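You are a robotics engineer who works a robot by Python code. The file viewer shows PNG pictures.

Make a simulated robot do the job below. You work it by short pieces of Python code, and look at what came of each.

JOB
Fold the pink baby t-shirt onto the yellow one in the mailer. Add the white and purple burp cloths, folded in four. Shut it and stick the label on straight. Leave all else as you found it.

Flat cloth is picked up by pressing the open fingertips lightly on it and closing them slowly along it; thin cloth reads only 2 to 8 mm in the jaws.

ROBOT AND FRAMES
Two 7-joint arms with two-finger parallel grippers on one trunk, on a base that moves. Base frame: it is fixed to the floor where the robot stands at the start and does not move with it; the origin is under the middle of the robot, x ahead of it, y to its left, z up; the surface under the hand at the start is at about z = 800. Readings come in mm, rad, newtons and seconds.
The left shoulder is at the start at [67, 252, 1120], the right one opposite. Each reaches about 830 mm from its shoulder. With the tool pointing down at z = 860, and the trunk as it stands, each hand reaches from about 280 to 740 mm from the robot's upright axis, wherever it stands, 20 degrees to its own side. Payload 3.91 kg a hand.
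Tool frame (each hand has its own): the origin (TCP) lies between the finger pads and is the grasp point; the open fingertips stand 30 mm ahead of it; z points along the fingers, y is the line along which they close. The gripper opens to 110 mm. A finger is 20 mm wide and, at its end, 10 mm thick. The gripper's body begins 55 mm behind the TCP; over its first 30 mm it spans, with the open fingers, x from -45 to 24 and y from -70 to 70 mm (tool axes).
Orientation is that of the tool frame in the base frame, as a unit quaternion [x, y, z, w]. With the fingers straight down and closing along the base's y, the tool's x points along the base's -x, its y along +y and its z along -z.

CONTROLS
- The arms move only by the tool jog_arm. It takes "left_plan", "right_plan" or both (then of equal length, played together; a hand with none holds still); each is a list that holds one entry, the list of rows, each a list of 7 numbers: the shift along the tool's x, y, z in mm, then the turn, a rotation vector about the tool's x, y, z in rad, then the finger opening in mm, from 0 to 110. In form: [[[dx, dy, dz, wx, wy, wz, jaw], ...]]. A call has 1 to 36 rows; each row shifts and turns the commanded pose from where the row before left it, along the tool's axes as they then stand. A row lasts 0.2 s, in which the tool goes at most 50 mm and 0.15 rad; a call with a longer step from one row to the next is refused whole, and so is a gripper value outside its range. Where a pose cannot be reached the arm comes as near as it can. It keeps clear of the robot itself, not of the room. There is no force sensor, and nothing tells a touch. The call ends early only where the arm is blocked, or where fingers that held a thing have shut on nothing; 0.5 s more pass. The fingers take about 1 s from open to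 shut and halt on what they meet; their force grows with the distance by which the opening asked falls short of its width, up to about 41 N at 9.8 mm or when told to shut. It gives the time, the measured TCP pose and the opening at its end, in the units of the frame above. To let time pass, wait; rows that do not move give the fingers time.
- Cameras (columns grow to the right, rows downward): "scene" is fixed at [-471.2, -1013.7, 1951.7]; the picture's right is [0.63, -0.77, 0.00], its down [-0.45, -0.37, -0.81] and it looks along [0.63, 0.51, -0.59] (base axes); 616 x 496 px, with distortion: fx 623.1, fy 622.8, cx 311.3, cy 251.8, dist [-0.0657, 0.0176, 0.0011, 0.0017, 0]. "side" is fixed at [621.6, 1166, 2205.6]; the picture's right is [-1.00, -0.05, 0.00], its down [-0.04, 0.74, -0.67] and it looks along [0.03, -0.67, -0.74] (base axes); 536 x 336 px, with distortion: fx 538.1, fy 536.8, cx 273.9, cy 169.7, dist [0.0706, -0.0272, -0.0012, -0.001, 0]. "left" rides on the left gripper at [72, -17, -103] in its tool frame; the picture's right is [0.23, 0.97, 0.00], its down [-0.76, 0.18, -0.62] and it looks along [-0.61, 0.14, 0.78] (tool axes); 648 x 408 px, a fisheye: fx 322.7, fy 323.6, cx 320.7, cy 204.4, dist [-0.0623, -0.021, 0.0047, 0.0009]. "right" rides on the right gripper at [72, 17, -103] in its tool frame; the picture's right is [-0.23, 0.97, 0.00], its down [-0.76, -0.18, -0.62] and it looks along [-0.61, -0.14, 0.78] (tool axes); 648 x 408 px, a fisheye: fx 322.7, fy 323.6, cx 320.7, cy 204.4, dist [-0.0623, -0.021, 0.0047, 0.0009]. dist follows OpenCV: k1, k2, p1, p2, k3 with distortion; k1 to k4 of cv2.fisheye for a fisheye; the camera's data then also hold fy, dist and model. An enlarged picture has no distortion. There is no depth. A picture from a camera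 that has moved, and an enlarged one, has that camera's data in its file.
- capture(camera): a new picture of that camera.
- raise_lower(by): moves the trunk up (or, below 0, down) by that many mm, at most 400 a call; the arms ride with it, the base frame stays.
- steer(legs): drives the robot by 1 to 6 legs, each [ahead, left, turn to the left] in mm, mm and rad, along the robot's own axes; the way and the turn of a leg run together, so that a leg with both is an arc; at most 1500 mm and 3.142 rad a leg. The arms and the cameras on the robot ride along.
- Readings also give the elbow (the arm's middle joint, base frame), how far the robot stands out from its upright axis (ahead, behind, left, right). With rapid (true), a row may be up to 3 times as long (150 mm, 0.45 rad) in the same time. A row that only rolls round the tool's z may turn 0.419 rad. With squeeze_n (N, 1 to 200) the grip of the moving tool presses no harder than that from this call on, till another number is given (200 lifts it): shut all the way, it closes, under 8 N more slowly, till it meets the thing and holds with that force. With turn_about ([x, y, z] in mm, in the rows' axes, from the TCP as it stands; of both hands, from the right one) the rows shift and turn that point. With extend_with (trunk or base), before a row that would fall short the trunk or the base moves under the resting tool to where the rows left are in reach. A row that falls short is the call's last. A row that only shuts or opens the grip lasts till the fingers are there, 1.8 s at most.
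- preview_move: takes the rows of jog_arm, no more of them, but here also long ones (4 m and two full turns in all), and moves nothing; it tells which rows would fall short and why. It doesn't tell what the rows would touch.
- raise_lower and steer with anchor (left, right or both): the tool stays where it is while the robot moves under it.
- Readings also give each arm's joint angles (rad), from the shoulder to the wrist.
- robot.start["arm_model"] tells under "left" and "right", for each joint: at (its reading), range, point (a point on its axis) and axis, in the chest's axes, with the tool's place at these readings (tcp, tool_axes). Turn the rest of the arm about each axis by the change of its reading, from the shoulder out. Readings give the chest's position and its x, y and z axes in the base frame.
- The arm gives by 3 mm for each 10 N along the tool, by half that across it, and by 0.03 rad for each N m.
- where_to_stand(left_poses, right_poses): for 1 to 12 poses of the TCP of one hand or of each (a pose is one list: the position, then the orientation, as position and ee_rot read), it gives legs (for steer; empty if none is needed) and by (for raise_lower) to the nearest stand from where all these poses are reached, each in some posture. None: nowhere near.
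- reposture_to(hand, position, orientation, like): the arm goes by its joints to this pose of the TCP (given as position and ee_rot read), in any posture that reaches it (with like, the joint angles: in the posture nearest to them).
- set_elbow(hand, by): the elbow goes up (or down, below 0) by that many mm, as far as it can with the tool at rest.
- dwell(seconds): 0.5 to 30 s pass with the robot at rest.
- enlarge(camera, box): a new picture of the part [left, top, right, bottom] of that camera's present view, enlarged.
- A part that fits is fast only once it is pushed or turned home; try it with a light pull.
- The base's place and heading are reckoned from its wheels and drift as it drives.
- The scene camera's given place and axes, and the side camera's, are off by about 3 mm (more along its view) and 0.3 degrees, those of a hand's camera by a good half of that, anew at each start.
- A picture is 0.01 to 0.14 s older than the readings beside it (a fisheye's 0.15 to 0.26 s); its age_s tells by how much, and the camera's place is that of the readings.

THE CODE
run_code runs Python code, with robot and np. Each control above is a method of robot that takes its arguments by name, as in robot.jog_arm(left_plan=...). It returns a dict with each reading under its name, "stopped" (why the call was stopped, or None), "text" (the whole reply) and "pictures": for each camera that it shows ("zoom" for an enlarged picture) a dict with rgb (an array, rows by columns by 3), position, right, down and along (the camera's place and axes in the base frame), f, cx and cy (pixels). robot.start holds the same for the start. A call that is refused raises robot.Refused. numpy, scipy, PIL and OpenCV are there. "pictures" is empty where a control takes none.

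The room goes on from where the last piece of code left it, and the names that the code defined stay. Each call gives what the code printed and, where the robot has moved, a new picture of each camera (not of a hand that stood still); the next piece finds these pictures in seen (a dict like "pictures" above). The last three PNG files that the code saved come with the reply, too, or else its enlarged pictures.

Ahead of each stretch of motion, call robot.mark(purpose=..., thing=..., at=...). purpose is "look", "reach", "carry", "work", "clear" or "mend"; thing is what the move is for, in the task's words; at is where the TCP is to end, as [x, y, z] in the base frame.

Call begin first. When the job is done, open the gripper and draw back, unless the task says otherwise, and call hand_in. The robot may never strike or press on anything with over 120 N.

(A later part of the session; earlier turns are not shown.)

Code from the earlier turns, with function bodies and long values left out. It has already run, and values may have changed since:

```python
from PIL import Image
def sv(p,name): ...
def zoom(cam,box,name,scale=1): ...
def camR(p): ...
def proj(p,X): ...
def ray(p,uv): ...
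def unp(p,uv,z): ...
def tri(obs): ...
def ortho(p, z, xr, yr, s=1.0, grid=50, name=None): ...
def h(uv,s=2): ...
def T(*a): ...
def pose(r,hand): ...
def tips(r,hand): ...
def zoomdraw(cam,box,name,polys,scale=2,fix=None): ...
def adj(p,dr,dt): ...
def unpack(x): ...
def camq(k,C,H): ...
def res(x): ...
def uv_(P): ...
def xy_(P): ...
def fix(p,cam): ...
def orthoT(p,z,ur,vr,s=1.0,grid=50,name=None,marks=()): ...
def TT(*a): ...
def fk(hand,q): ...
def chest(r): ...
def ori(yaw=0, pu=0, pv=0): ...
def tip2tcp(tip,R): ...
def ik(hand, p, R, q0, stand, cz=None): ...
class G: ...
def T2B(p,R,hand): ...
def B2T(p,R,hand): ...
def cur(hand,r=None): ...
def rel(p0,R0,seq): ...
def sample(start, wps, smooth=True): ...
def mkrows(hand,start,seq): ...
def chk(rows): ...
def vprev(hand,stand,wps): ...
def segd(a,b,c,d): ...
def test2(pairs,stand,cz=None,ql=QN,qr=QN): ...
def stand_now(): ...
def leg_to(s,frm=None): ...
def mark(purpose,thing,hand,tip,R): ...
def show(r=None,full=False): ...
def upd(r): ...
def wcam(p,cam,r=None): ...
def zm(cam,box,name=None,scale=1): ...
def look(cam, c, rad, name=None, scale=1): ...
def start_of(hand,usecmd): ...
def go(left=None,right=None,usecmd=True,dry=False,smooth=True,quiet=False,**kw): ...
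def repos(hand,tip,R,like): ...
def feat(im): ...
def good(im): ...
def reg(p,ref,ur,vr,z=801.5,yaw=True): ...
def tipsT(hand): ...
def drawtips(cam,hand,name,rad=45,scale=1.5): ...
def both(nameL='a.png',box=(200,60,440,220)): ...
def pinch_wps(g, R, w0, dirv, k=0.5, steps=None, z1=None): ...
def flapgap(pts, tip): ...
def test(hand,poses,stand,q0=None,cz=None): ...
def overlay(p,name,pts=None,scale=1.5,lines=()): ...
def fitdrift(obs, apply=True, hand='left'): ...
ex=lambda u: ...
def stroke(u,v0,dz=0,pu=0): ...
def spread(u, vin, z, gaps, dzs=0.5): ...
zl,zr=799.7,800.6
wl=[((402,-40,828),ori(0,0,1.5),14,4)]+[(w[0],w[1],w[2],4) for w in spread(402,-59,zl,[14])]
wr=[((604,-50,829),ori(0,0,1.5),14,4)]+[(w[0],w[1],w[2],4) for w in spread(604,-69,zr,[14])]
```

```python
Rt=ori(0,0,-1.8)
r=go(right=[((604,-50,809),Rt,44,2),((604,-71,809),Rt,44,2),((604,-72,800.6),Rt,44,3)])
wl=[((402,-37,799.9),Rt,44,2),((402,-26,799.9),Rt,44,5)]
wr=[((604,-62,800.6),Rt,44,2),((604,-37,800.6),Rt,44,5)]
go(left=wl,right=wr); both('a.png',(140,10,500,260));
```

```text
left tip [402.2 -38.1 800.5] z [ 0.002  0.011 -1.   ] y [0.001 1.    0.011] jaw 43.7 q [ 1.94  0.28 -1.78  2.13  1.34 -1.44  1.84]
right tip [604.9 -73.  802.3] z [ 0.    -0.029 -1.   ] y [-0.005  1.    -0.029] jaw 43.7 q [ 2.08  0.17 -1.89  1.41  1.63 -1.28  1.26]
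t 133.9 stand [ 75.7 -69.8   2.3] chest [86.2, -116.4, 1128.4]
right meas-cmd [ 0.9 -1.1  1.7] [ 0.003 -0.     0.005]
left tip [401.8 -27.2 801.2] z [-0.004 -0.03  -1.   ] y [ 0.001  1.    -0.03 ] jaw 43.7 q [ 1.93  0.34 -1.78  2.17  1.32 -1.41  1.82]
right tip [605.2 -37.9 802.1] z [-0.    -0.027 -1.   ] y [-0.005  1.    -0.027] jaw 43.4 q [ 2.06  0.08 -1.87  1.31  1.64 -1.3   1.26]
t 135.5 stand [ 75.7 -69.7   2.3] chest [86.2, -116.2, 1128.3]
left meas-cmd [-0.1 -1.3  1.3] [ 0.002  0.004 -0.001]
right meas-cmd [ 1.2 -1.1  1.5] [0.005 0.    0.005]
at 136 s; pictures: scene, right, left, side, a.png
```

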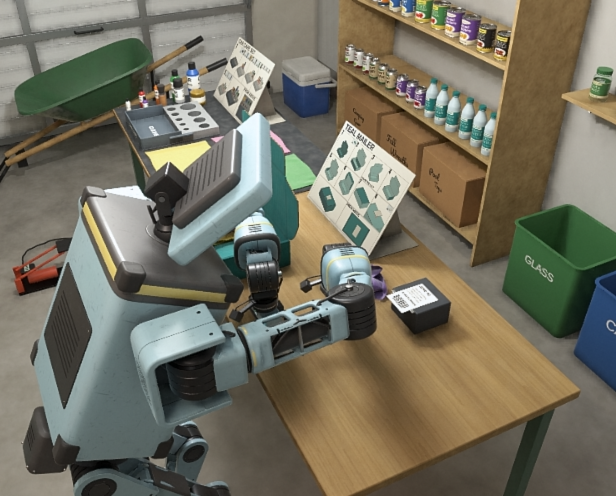

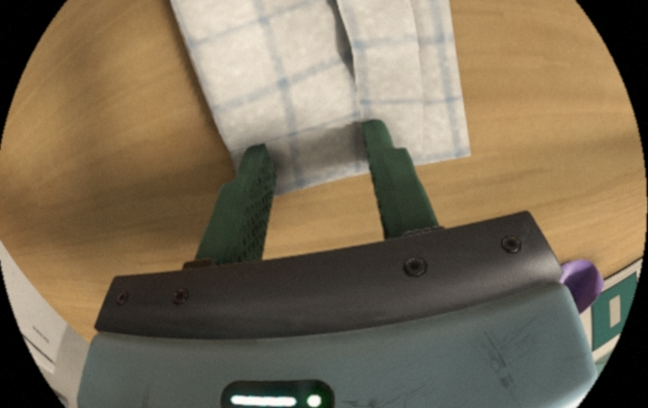

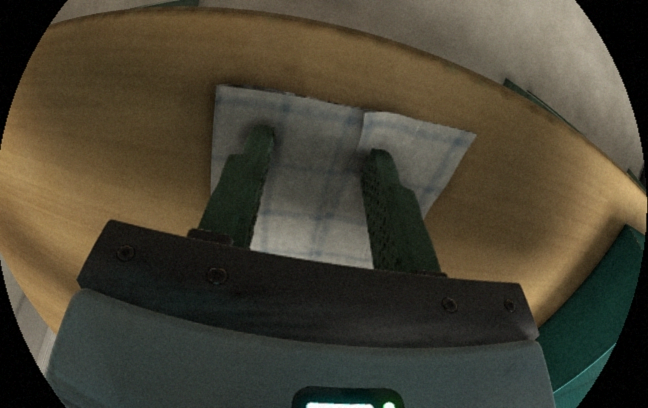

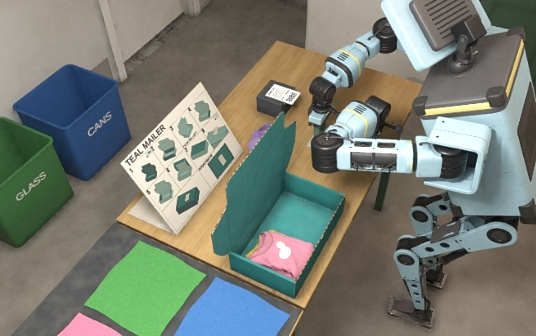

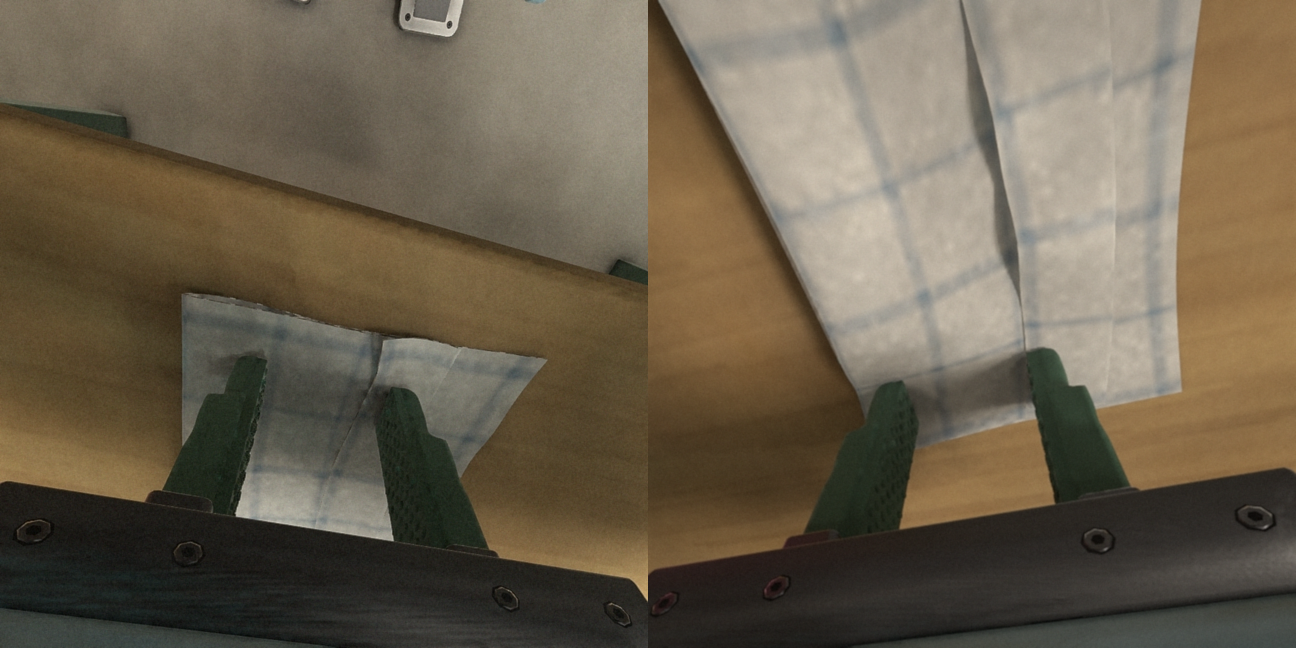

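```python
Ll,Rr=both('a.png',(170,0,490,240)); Cc=look('scene',(490,-30,800),160)
Image.fromarray(np.hstack([orthoT(Ll,801.5,(340,480),(-130,70),3.5,10),orthoT(Rr,801.5,(500,640),(-130,70),3.5,10)])).save('b.png')
```

```text
at 136 s; pictures: a.png, b.png
```

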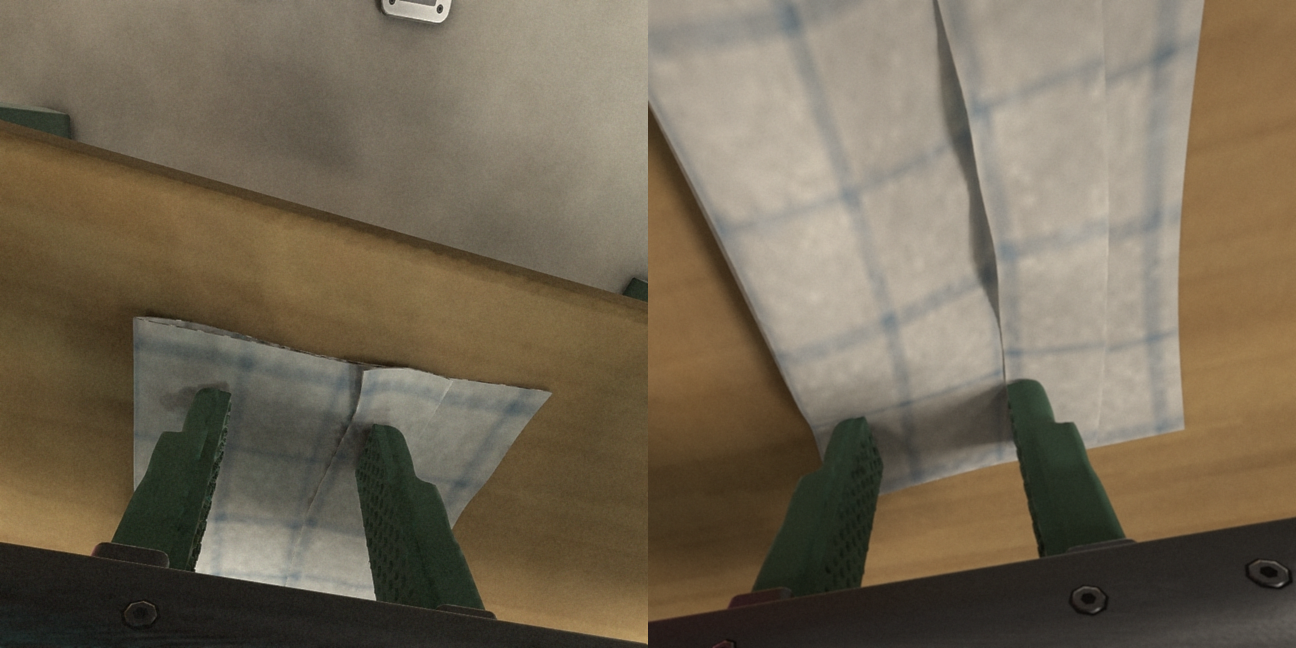

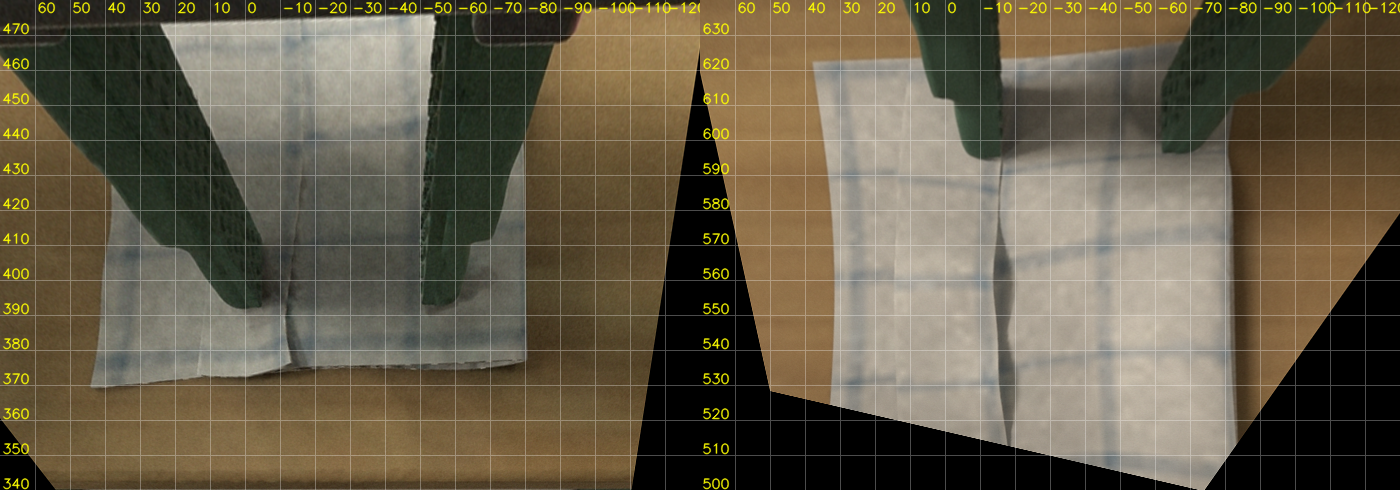

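```python
J=76
def flick(u,e,z):
    return [((u,e-9+J/2,z+9),ori(),J,3),((u,e-8+J/2,z),ori(),J,3),((u,e-8+J/2,z),ori(),J,1),((u,e+6+J/2,z),ori(),J,3),((u,e+15+J/2,z+7),ori(),J,2)]
wl=[((402,-27,810),ori(),44,2)]+flick(383,-13,800.7)
wr=[((604,-37,811),ori(),44,2)]+flick(575,-15,801.7)
if 'every row' in go(left=wl,right=wr,dry=True)['text']:
    mark('mend','white burp cloth','left',wl[-1][0],wl[-1][1])
    go(left=wl,right=wr); both('a.png',(140,10,460,240))
```

```text
left 14 rows, max step (np.float64(22.5), np.float64(0.016))
right 14 rows, max step (np.float64(28.1), np.float64(0.016))
every row is in reach
left tip [383.4  38.7 807.8] z [-0.002 -0.002 -1.   ] y [-0.001  1.    -0.002] jaw 75.8 q [ 1.96  0.54 -1.82  2.35  1.3  -1.42  1.81]
right tip [575.6  36.6 808.4] z [-0.002 -0.    -1.   ] y [ 0.001  1.    -0.   ] jaw 76.3 q [ 2.04 -0.1  -1.84  1.21  1.65 -1.31  1.34]
t 138.8 stand [ 75.7 -69.7   2.3] chest [86.5, -116.2, 1129.5]
left meas-cmd [ 0.4 -1.2  0.1] [-0.002  0.002  0.001]
right meas-cmd [ 0.6 -1.4 -0.3] [-0.     0.002 -0.001]
at 139 s; pictures: scene, right, left, side, a.png
```

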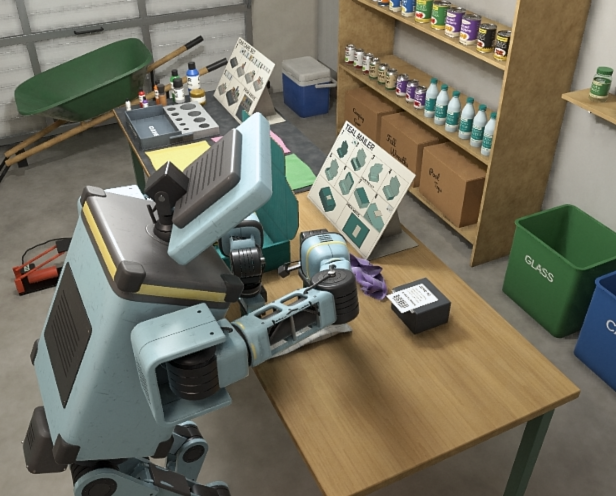

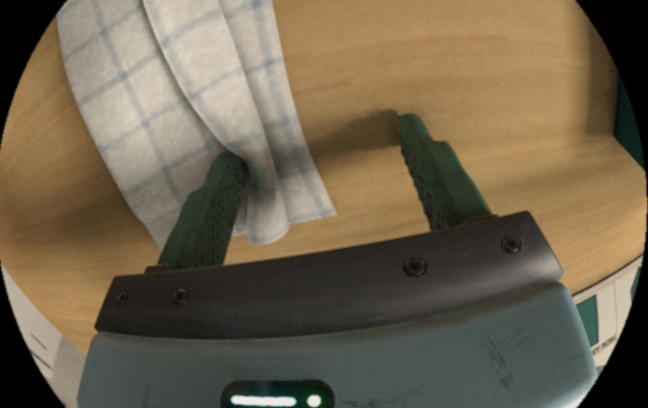

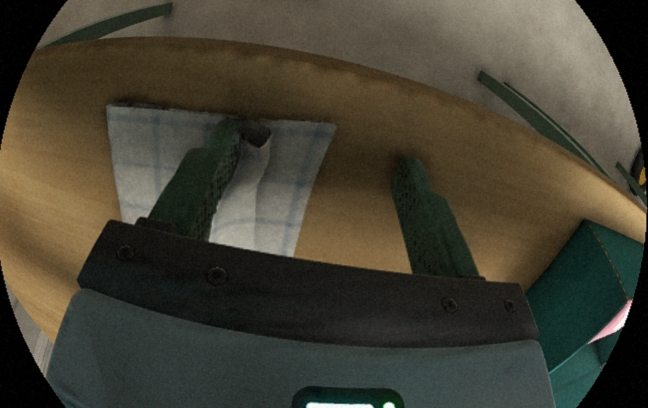

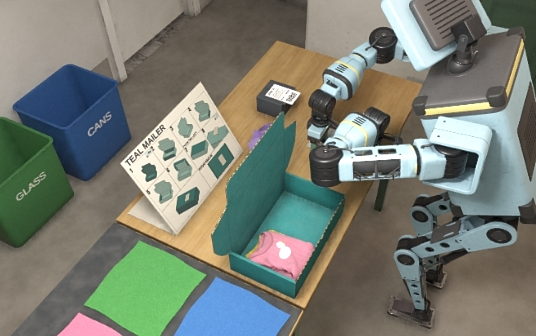

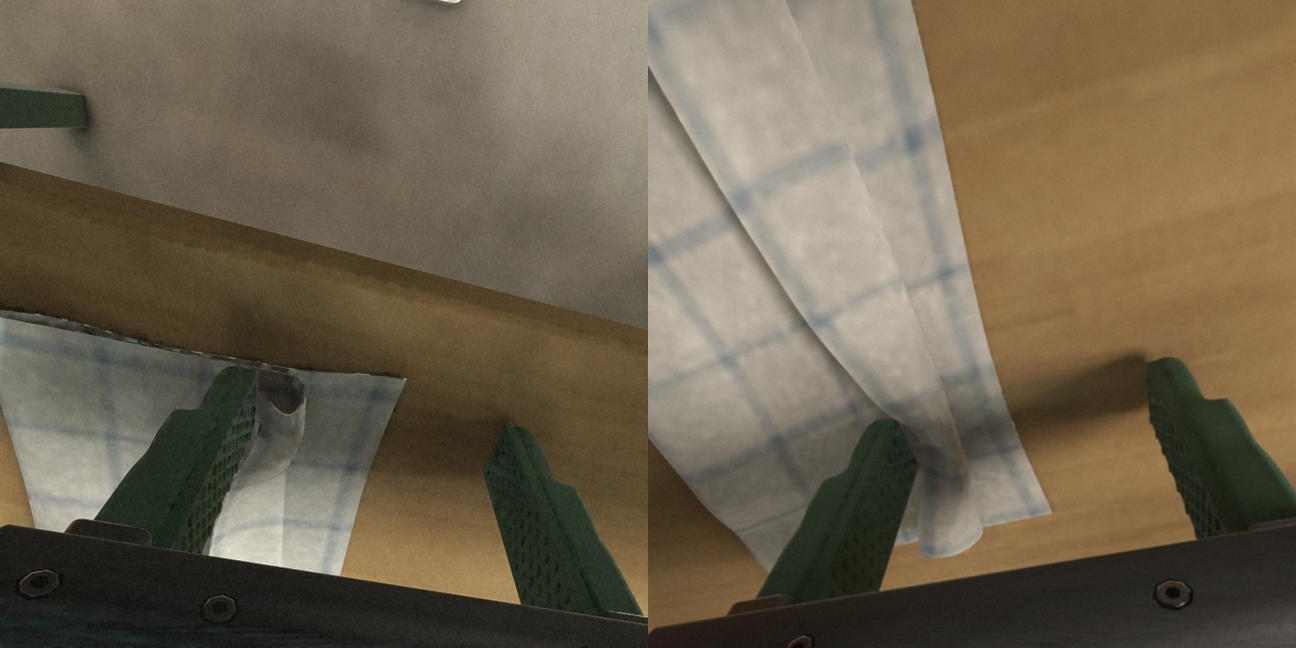

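```python
wl=[((383,25+J/2,806.5),ori(),J,6)]
wr=[((575,23+J/2,807.5),ori(),J,6)]
go(left=wl,right=wr); both('a.png',(120,10,440,240));
```

```text
left tip [383.1  61.8 806.8] z [-0.002 -0.002 -1.   ] y [ 0.001  1.    -0.002] jaw 75.8 q [ 1.96  0.62 -1.84  2.39  1.28 -1.41  1.76]
right tip [575.9  60.1 807.9] z [ 0.  0. -1.] y [0.001 1.    0.   ] jaw 76.3 q [ 2.02 -0.18 -1.83  1.11  1.65 -1.33  1.32]
t 140.5 stand [ 75.7 -69.7   2.3] chest [86.5, -116.1, 1129.5]
left meas-cmd [ 0.2 -1.1  0.3] [-0.002  0.002 -0.001]
right meas-cmd [ 0.9 -0.9  0.4] [ 0.     0.    -0.001]
at 140 s; pictures: scene, right, left, side, a.png
```

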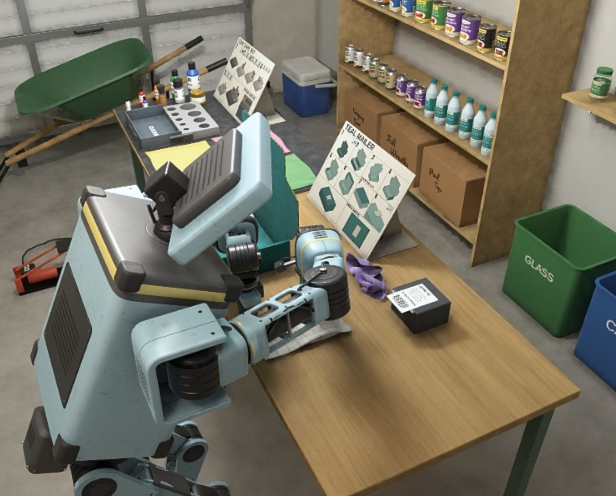

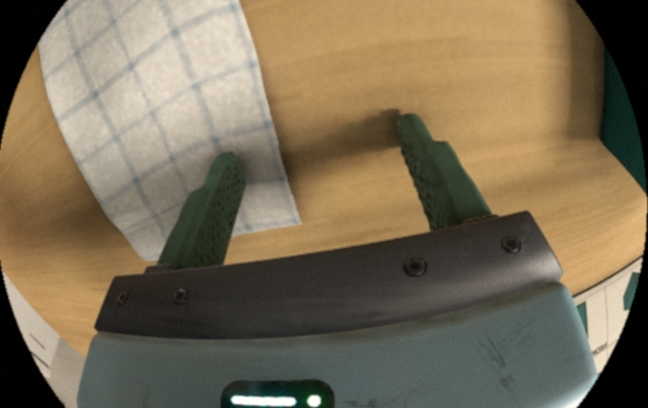

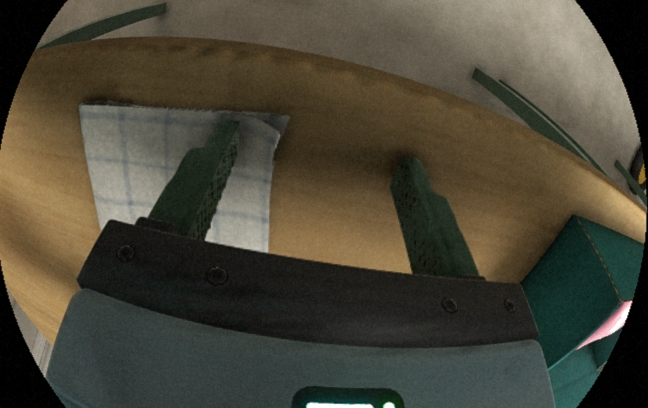

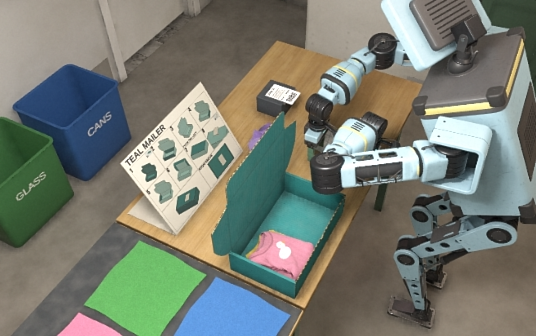

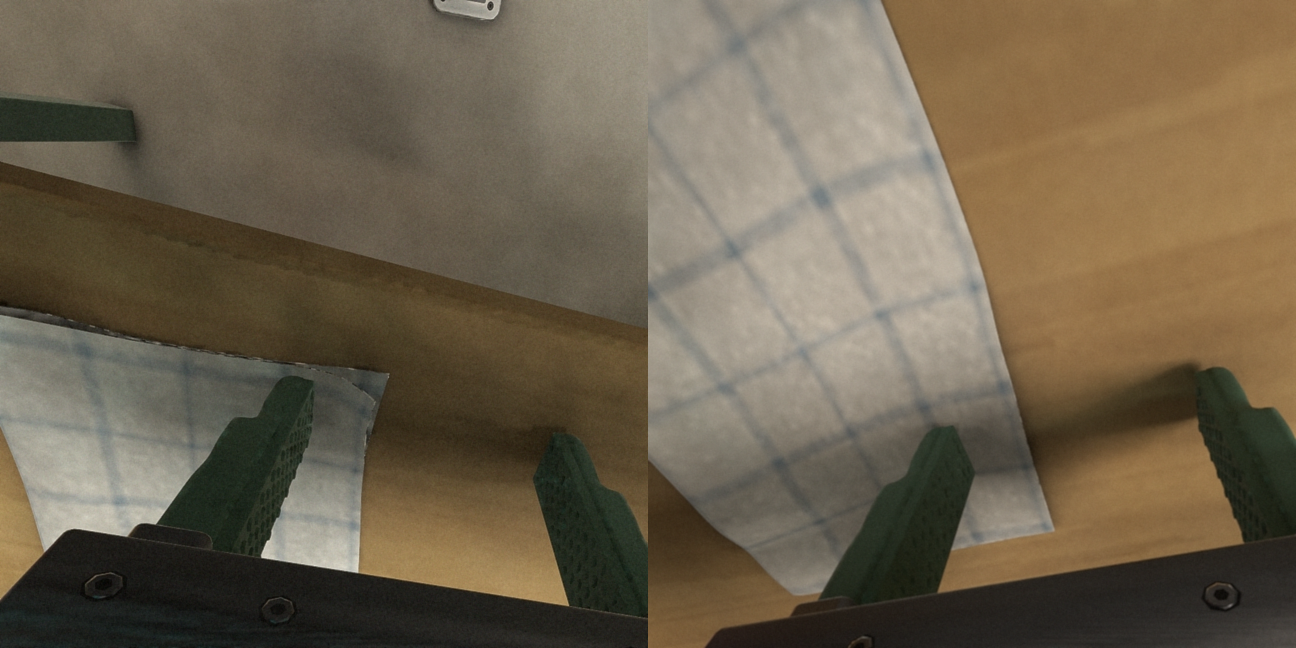

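```python
RL=ori(-90,0,-4); RR=ori(90,0,4)
wl=[((385,66,830),ori(-8),70,2),((410,85,855),ori(-38,0,-2),56,4),((470,70,852),ori(-70,0,-4),48,4),((497,33,835),RL,48,3)]
wr=[((577,45,832),ori(8),70,2),((580,-50,858),ori(38,0,2),56,4),((530,-88,852),ori(70,0,4),48,4),((497,-72,835),RR,48,3)]
if 'every row' in go(left=wl,right=wr,dry=True)['text']:
    mark('reach','white burp cloth','left',(497,33,800),RL)
    go(left=wl,right=wr)
    Ll,Rr=both('a.png',(60,0,580,300))
    Image.fromarray(np.hstack([orthoT(p,801,(350,650),(-110,80),3,20) for p in(Ll,Rr)])).save('b.png')
```

```text
left 13 rows, max step (np.float64(18.7), np.float64(0.14))
right 13 rows, max step (np.float64(29.2), np.float64(0.14))
every row is in reach
left tip [497.5  31.4 835.1] z [-0.005 -0.068 -0.998] y [ 1.     0.001 -0.005] jaw 48.0 q [ 2.07  0.54 -1.79  2.01  1.5  -1.31 -0.14]
right tip [497.9 -73.3 835.3] z [-0.002  0.072 -0.997] y [-1.     0.001  0.002] jaw 48.2 q [ 2.12  0.33 -1.83  1.91  1.54 -1.25  0.04]
t 143.5 stand [ 75.7 -69.7   2.3] chest [86.3, -116.2, 1129.8]
left meas-cmd [ 0.6 -1.6  0.1] [0.002 0.005 0.001]
right meas-cmd [ 0.9 -1.4  0.3] [ 0.002  0.002 -0.001]
at 143 s; pictures: scene, right, left, side, a.png, b.png
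```

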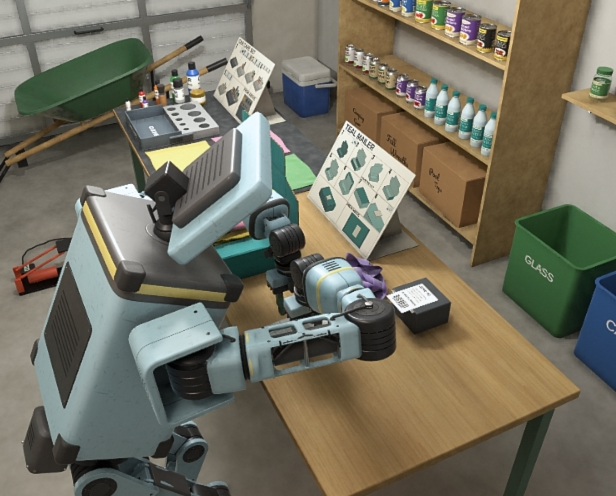

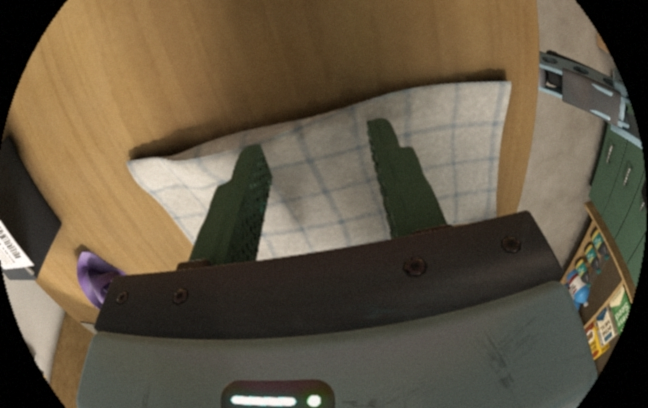

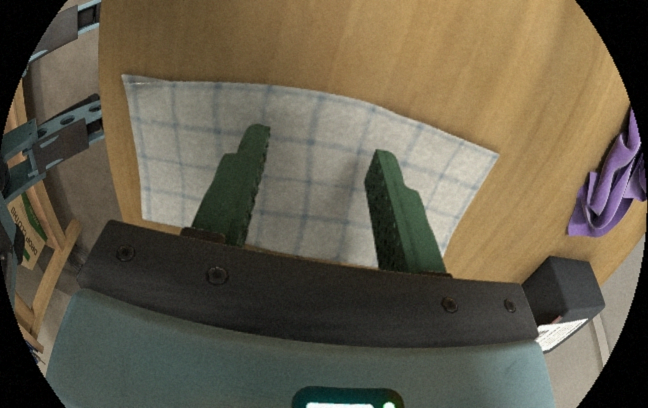

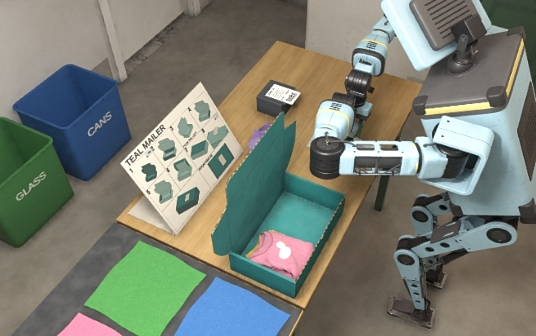

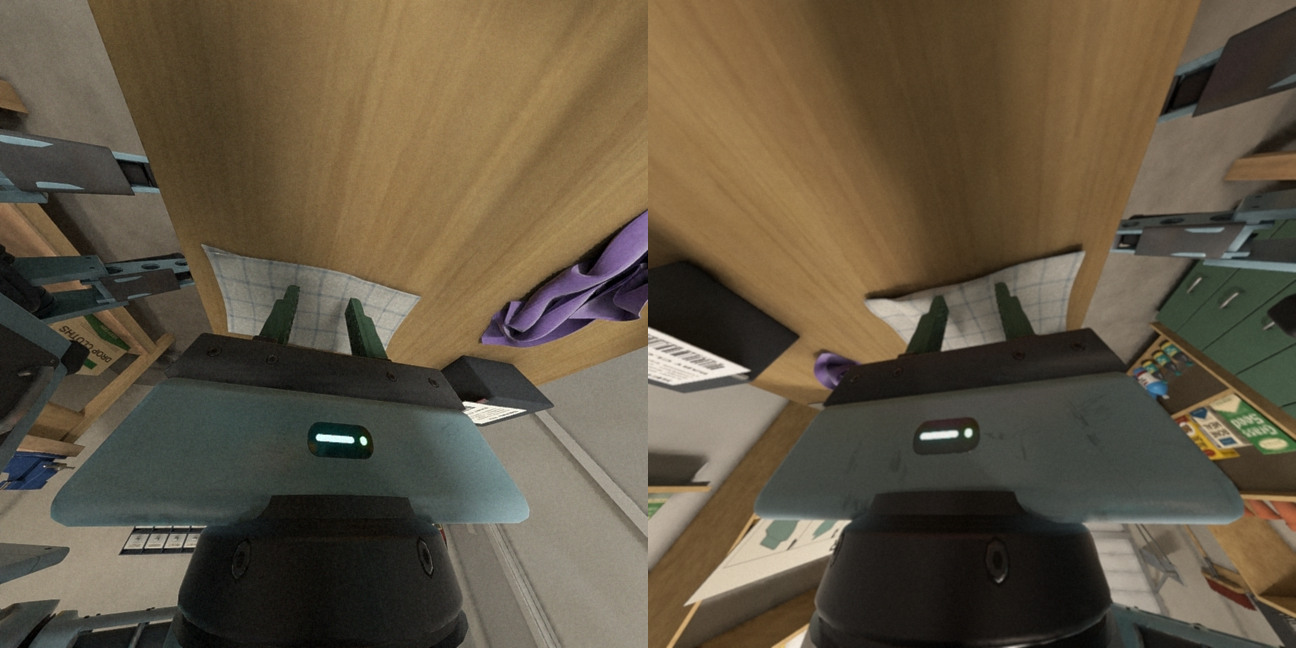

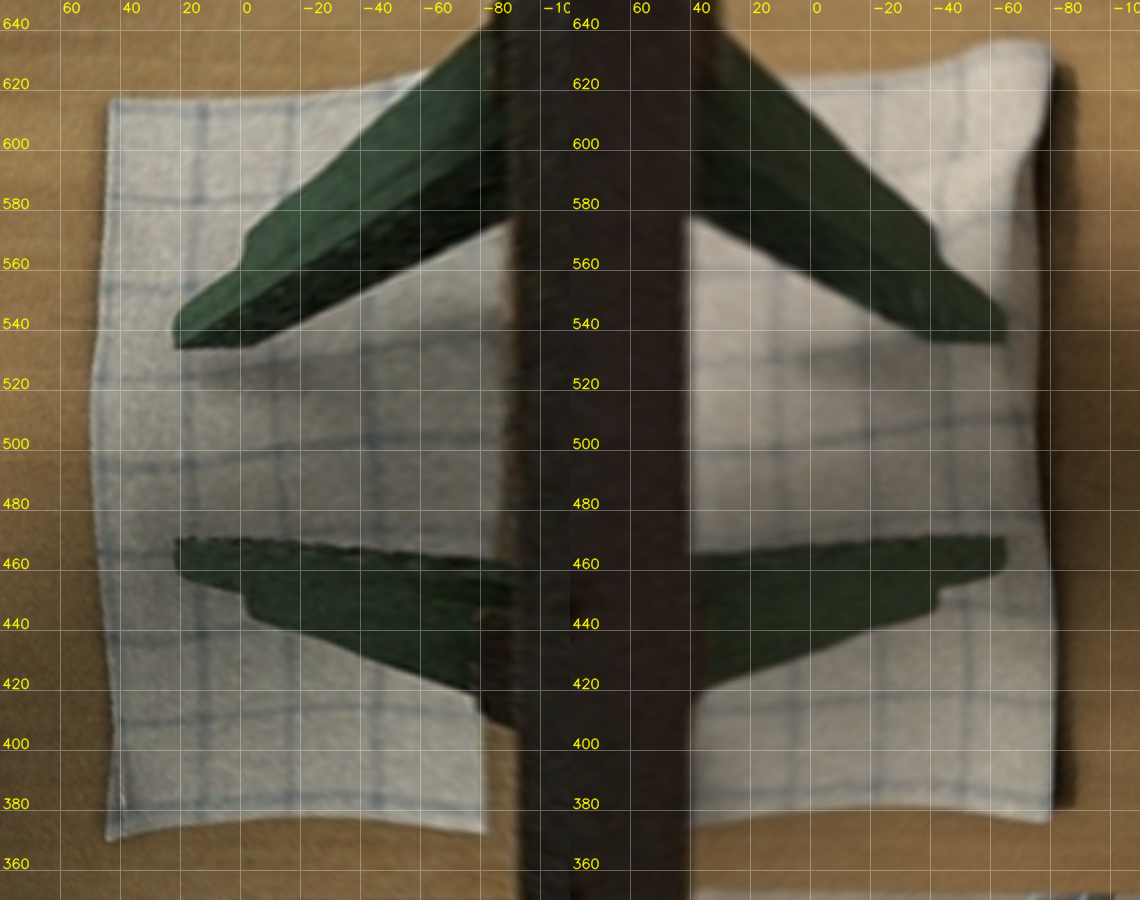

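```python
RL=ori(-90,0,-5.5); RR=ori(90,0,5.5)
gL=np.array([494.3,29.5,0]); gR=np.array([506.5,-64.5,0])
wl=[(gL+[0,0,815],RL,48,2),(gL+[0,0,799.3],RL,48,3)]; wr=[(gR+[0,0,815],RR,48,2),(gR+[0,0,800],RR,48,3)]
if 'every row' in go(left=wl,right=wr,dry=True)['text']:
    r=go(left=wl,right=wr)
    dz=[pose(r,hd)[0][2]-G.cmd[hd][0][2] for hd in('left','right')]
    if min(dz)>1.0:
        stp=[45,42,39,36,33,30]
        go(left=pinch_wps(gL+[0,0,799.3],RL,48,[0,1,0],k=0,steps=stp),right=pinch_wps(gR+[0,0,800],RR,48,[0,1,0],k=0,steps=stp))
    both('a.png')
```

```text
left 5 rows, max step (np.float64(11.6), np.float64(0.013))
right 5 rows, max step (np.float64(13.8), np.float64(0.013))
every row is in reach
left tip [495.4  27.7 800.2] z [-0.003 -0.095 -0.995] y [ 1.     0.002 -0.003] jaw 48.0 q [ 2.    0.54 -1.82  1.99  1.42 -1.25 -0.14]
right tip [507.8 -66.4 800.8] z [ 0.002  0.098 -0.995] y [-1.    -0.002 -0.003] jaw 48.2 q [ 2.05  0.31 -1.86  1.84  1.47 -1.2   0.02]
t 145.0 stand [ 75.7 -69.7   2.3] chest [86.1, -116.4, 1129.7]
left meas-cmd [ 1.2 -1.8  0.9] [0.001 0.003 0.002]
right meas-cmd [ 1.2 -1.9  0.8] [ 0.002 -0.003  0.002]
at 145 s; pictures: scene, right, left, side, a.png
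```

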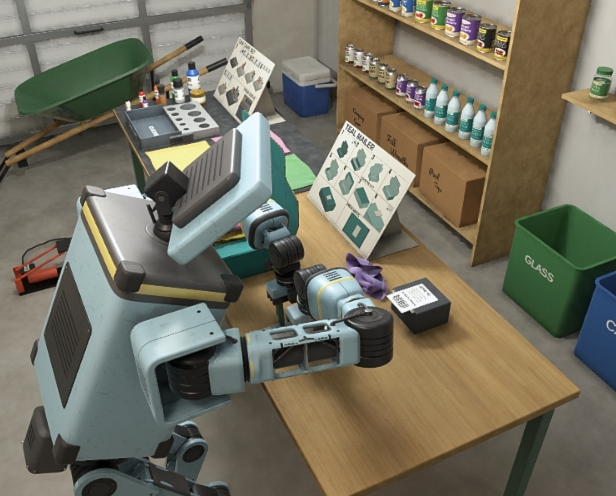

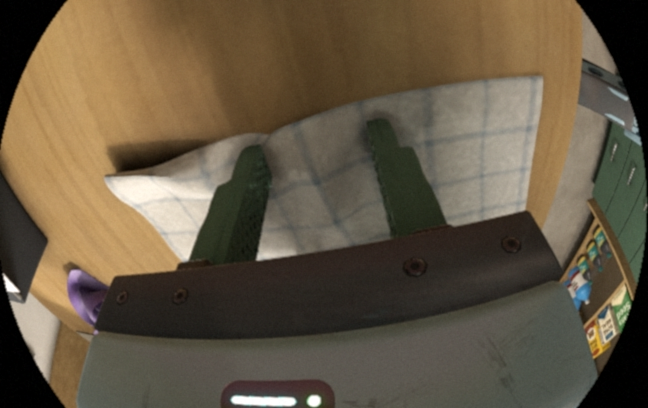

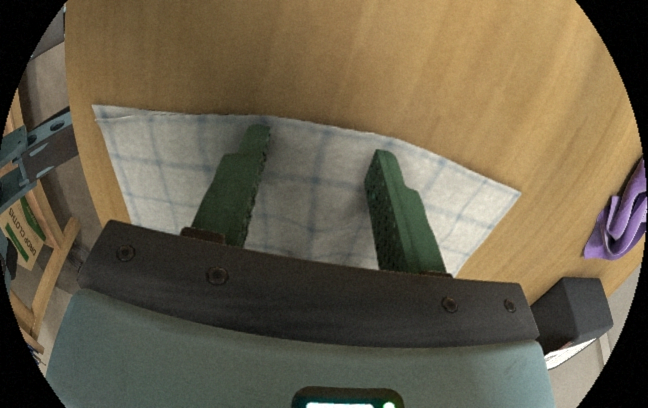

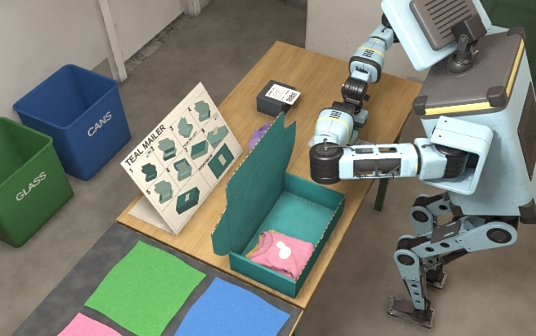

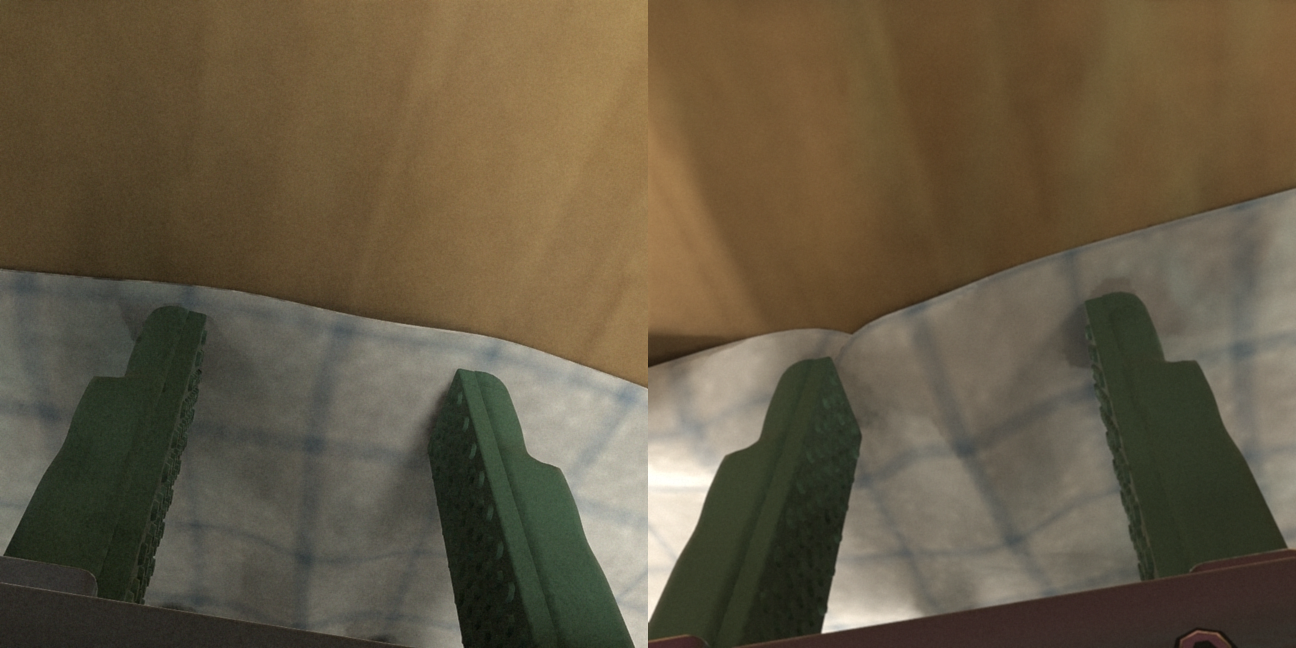

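```python
stp=[48,45,42,39,36,33,30]
go(left=pinch_wps(gL+[0,0,798],RL,48,[0,1,0],k=0,steps=stp),right=pinch_wps(gR+[0,0,798.7],RR,48,[0,1,0],k=0,steps=stp))
both('a.png');
```

```text
left tip [495.   27.3 800.1] z [-0.004 -0.092 -0.996] y [ 1.    -0.001 -0.004] jaw 30.0 q [ 2.    0.53 -1.82  1.99  1.42 -1.25 -0.14]
right tip [506.8 -65.8 800.9] z [ 0.004  0.099 -0.995] y [-1.    -0.002 -0.004] jaw 29.8 q [ 2.05  0.31 -1.86  1.85  1.47 -1.2   0.02]
t 162.4 stand [ 75.7 -69.7   2.3] chest [85.9, -116.3, 1129.7]
left meas-cmd [ 0.8 -2.3  2.1] [ 0.004  0.004 -0.001]
right meas-cmd [ 0.2 -1.4  2.2] [ 0.003 -0.004  0.002]
at 162 s; pictures: scene, right, left, side, a.png
```

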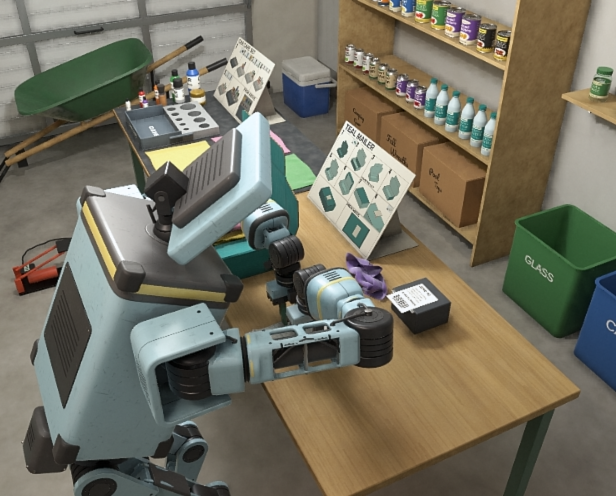

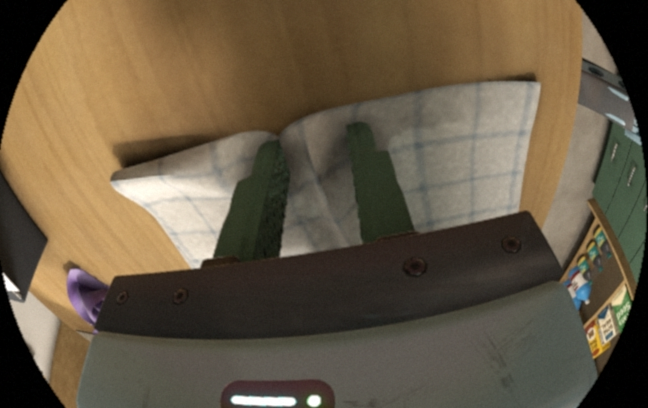

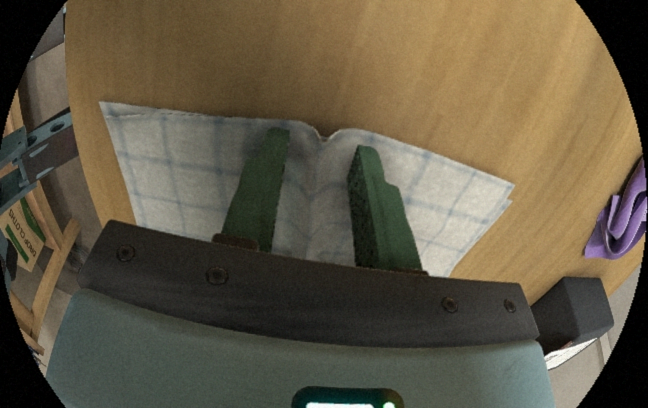

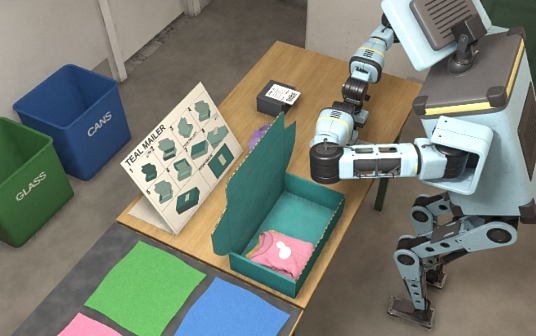

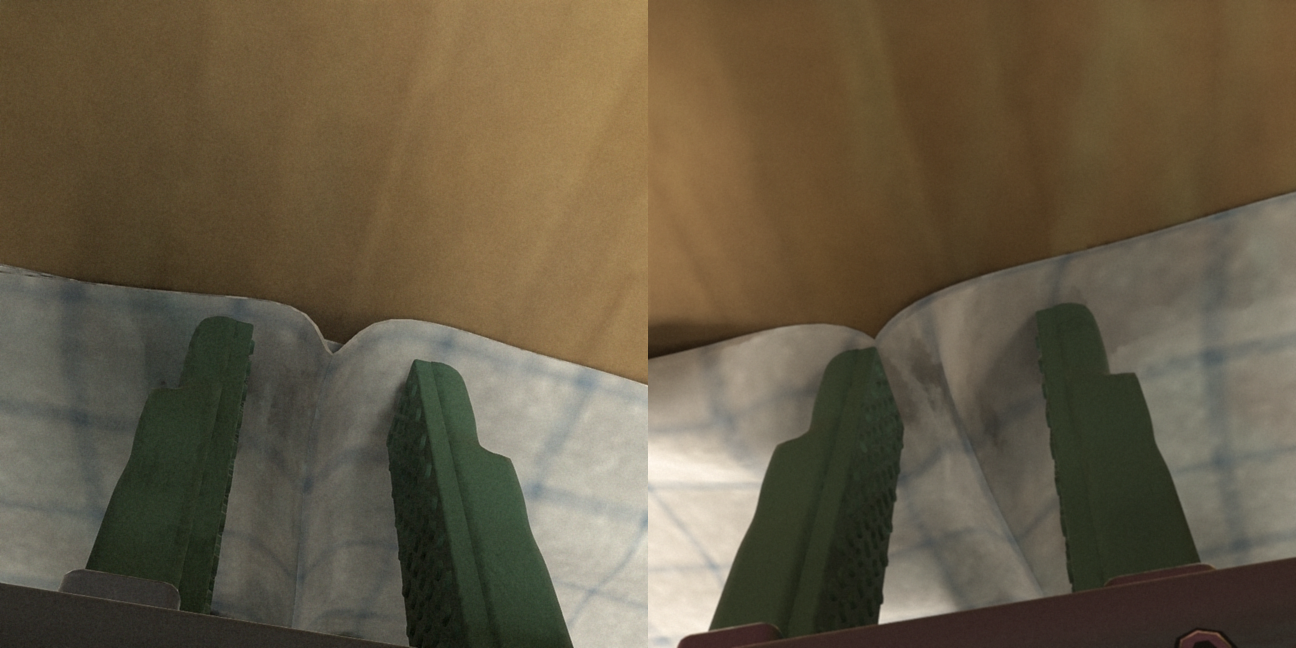

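```python
zm('left',(270,100,380,180),'a.png',1.5); Ll=zm('left',(400,130,560,280),'b.png',1.5)
Ll=zm('left',(70,60,560,280))
Image.fromarray(orthoT(Ll,800.5,(350,650),(-110,80),3,20)).save('c.png')
```

```text
at 162 s; pictures: a.png, b.png, c.png
```

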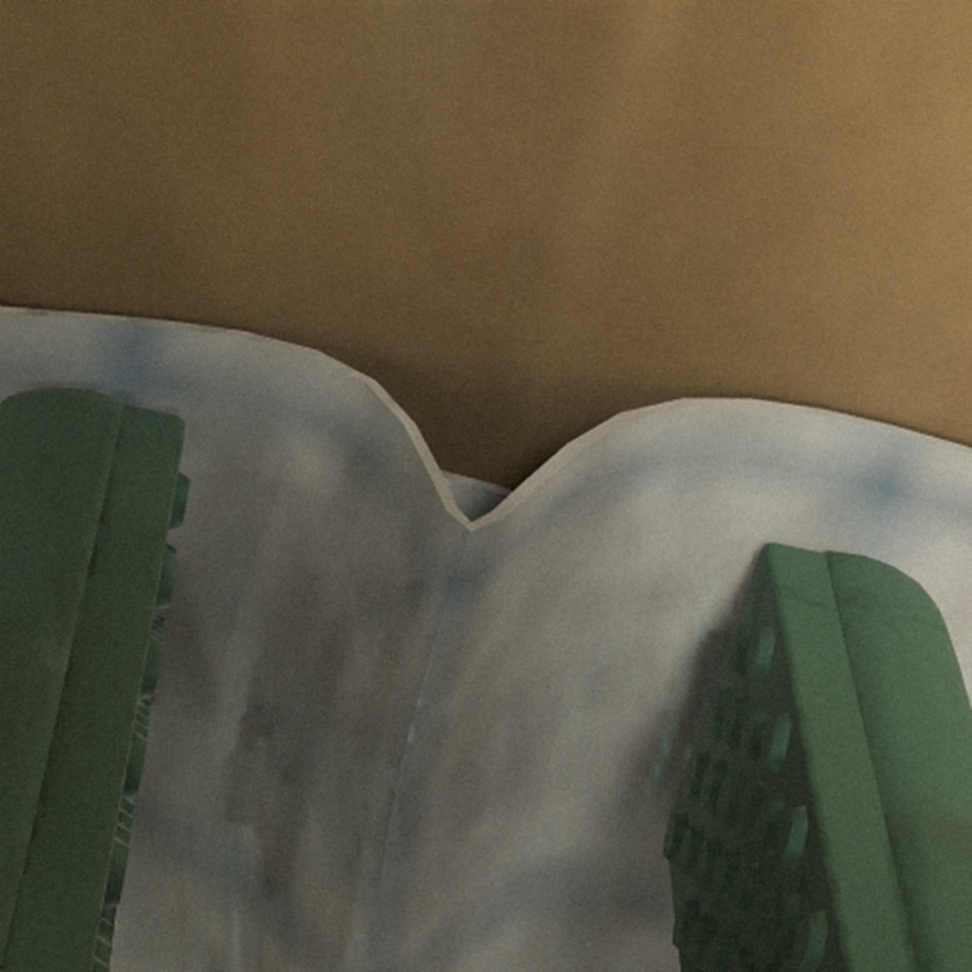

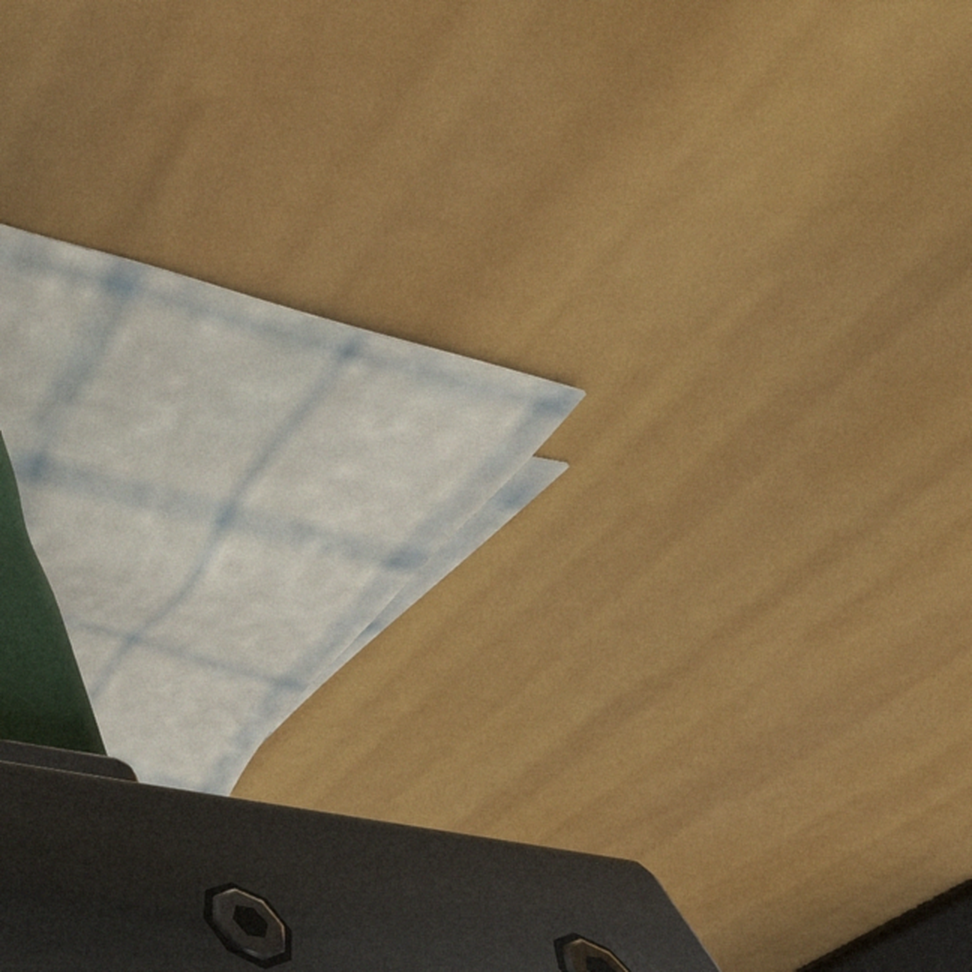

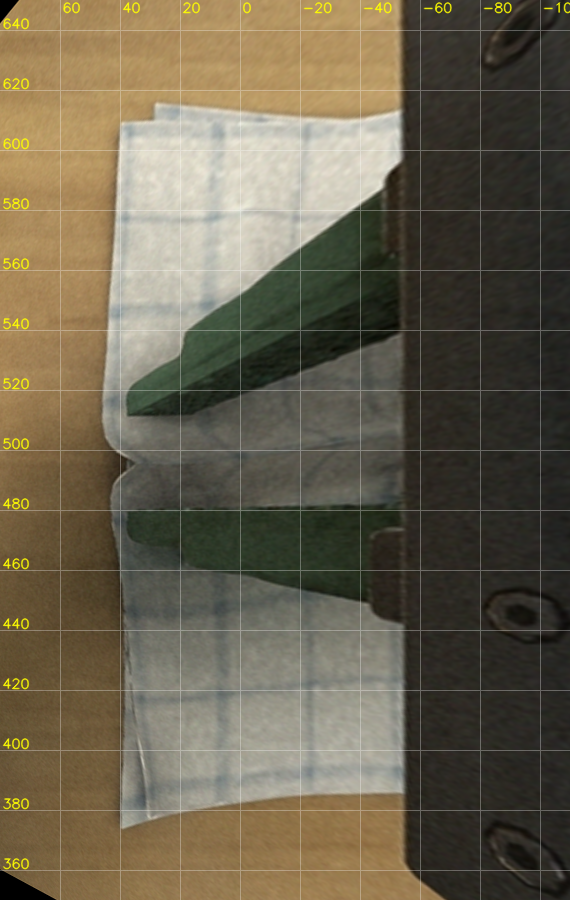

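```python
RL2=ori(-90,0,-2); gL2=np.array([495,22.5,0]); RR2=ori(90,0,9)
wl=[(gL+[0,0,798.3],RL,39,2),(gL+[0,0,798.3],RL,48,2),(gL+[0,-1,807],RL,48,2),(gL2+[0,0,807],RL2,48,2),(gL2+[0,0,797.3],RL2,48,3)]
wr=[(gR+[0,0,798.9],RR,30,4),(gR+[0,-0.3,799.4],RR2,30,4),(gR+[0,-0.3,799.4],RR2,30,3)]
r=go(left=wl,right=wr,dry=True)
if 'every row' in r['text']:
    mark('mend','white burp cloth','left',wl[-1][0],RL2)
    go(left=wl,right=wr)
    go(left=pinch_wps(gL2+[0,0,797.3],RL2,48,[0,1,0],k=0,steps=[45,42,39,36,33,30]))
    both('a.png'); Image.fromarray(orthoT(zm('left',(70,60,560,280)),800.5,(350,650),(-110,80),3,20)).save('c.png')
```

```text
left 11 rows, max step (np.float64(4.8), np.float64(0.031))
right 11 rows, max step (np.float64(0.6), np.float64(0.015))
every row is in reach
left tip [495.9  20.5 799.7] z [ 0.001 -0.036 -0.999] y [1.    0.    0.001] jaw 47.8 q [ 2.02  0.47 -1.84  1.96  1.43 -1.29 -0.1 ]
right tip [507.1 -65.7 801.5] z [ 0.002  0.152 -0.988] y [-1.    -0.001 -0.002] jaw 29.5 q [ 2.03  0.35 -1.84  1.87  1.45 -1.16  0.01]
t 165.3 stand [ 75.7 -69.7   2.3] chest [86.2, -116.2, 1128.7]
left meas-cmd [ 0.9 -2.   2.4] [-0.001 -0.001  0.   ]
right meas-cmd [ 0.6 -0.8  2.2] [-0.004 -0.002  0.001]
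left tip [495.8  20.4 799.7] z [-0.001 -0.032 -0.999] y [ 1.    -0.002 -0.001] jaw 27.8 q [ 2.02  0.47 -1.84  1.96  1.43 -1.29 -0.1 ]
right tip [507.2 -65.7 801.6] z [ 0.001  0.155 -0.988] y [-1.    -0.001 -0.001] jaw 29.5 q [ 2.03  0.35 -1.84  1.87  1.45 -1.16  0.  ]
t 177.3 stand [ 75.7 -69.8   2.3] chest [86.1, -116.3, 1128.7]
left meas-cmd [ 0.9 -2.2  2.4] [ 0.003  0.001 -0.002]
at 177 s; pictures: scene, right, left, side, a.png, c.png
```

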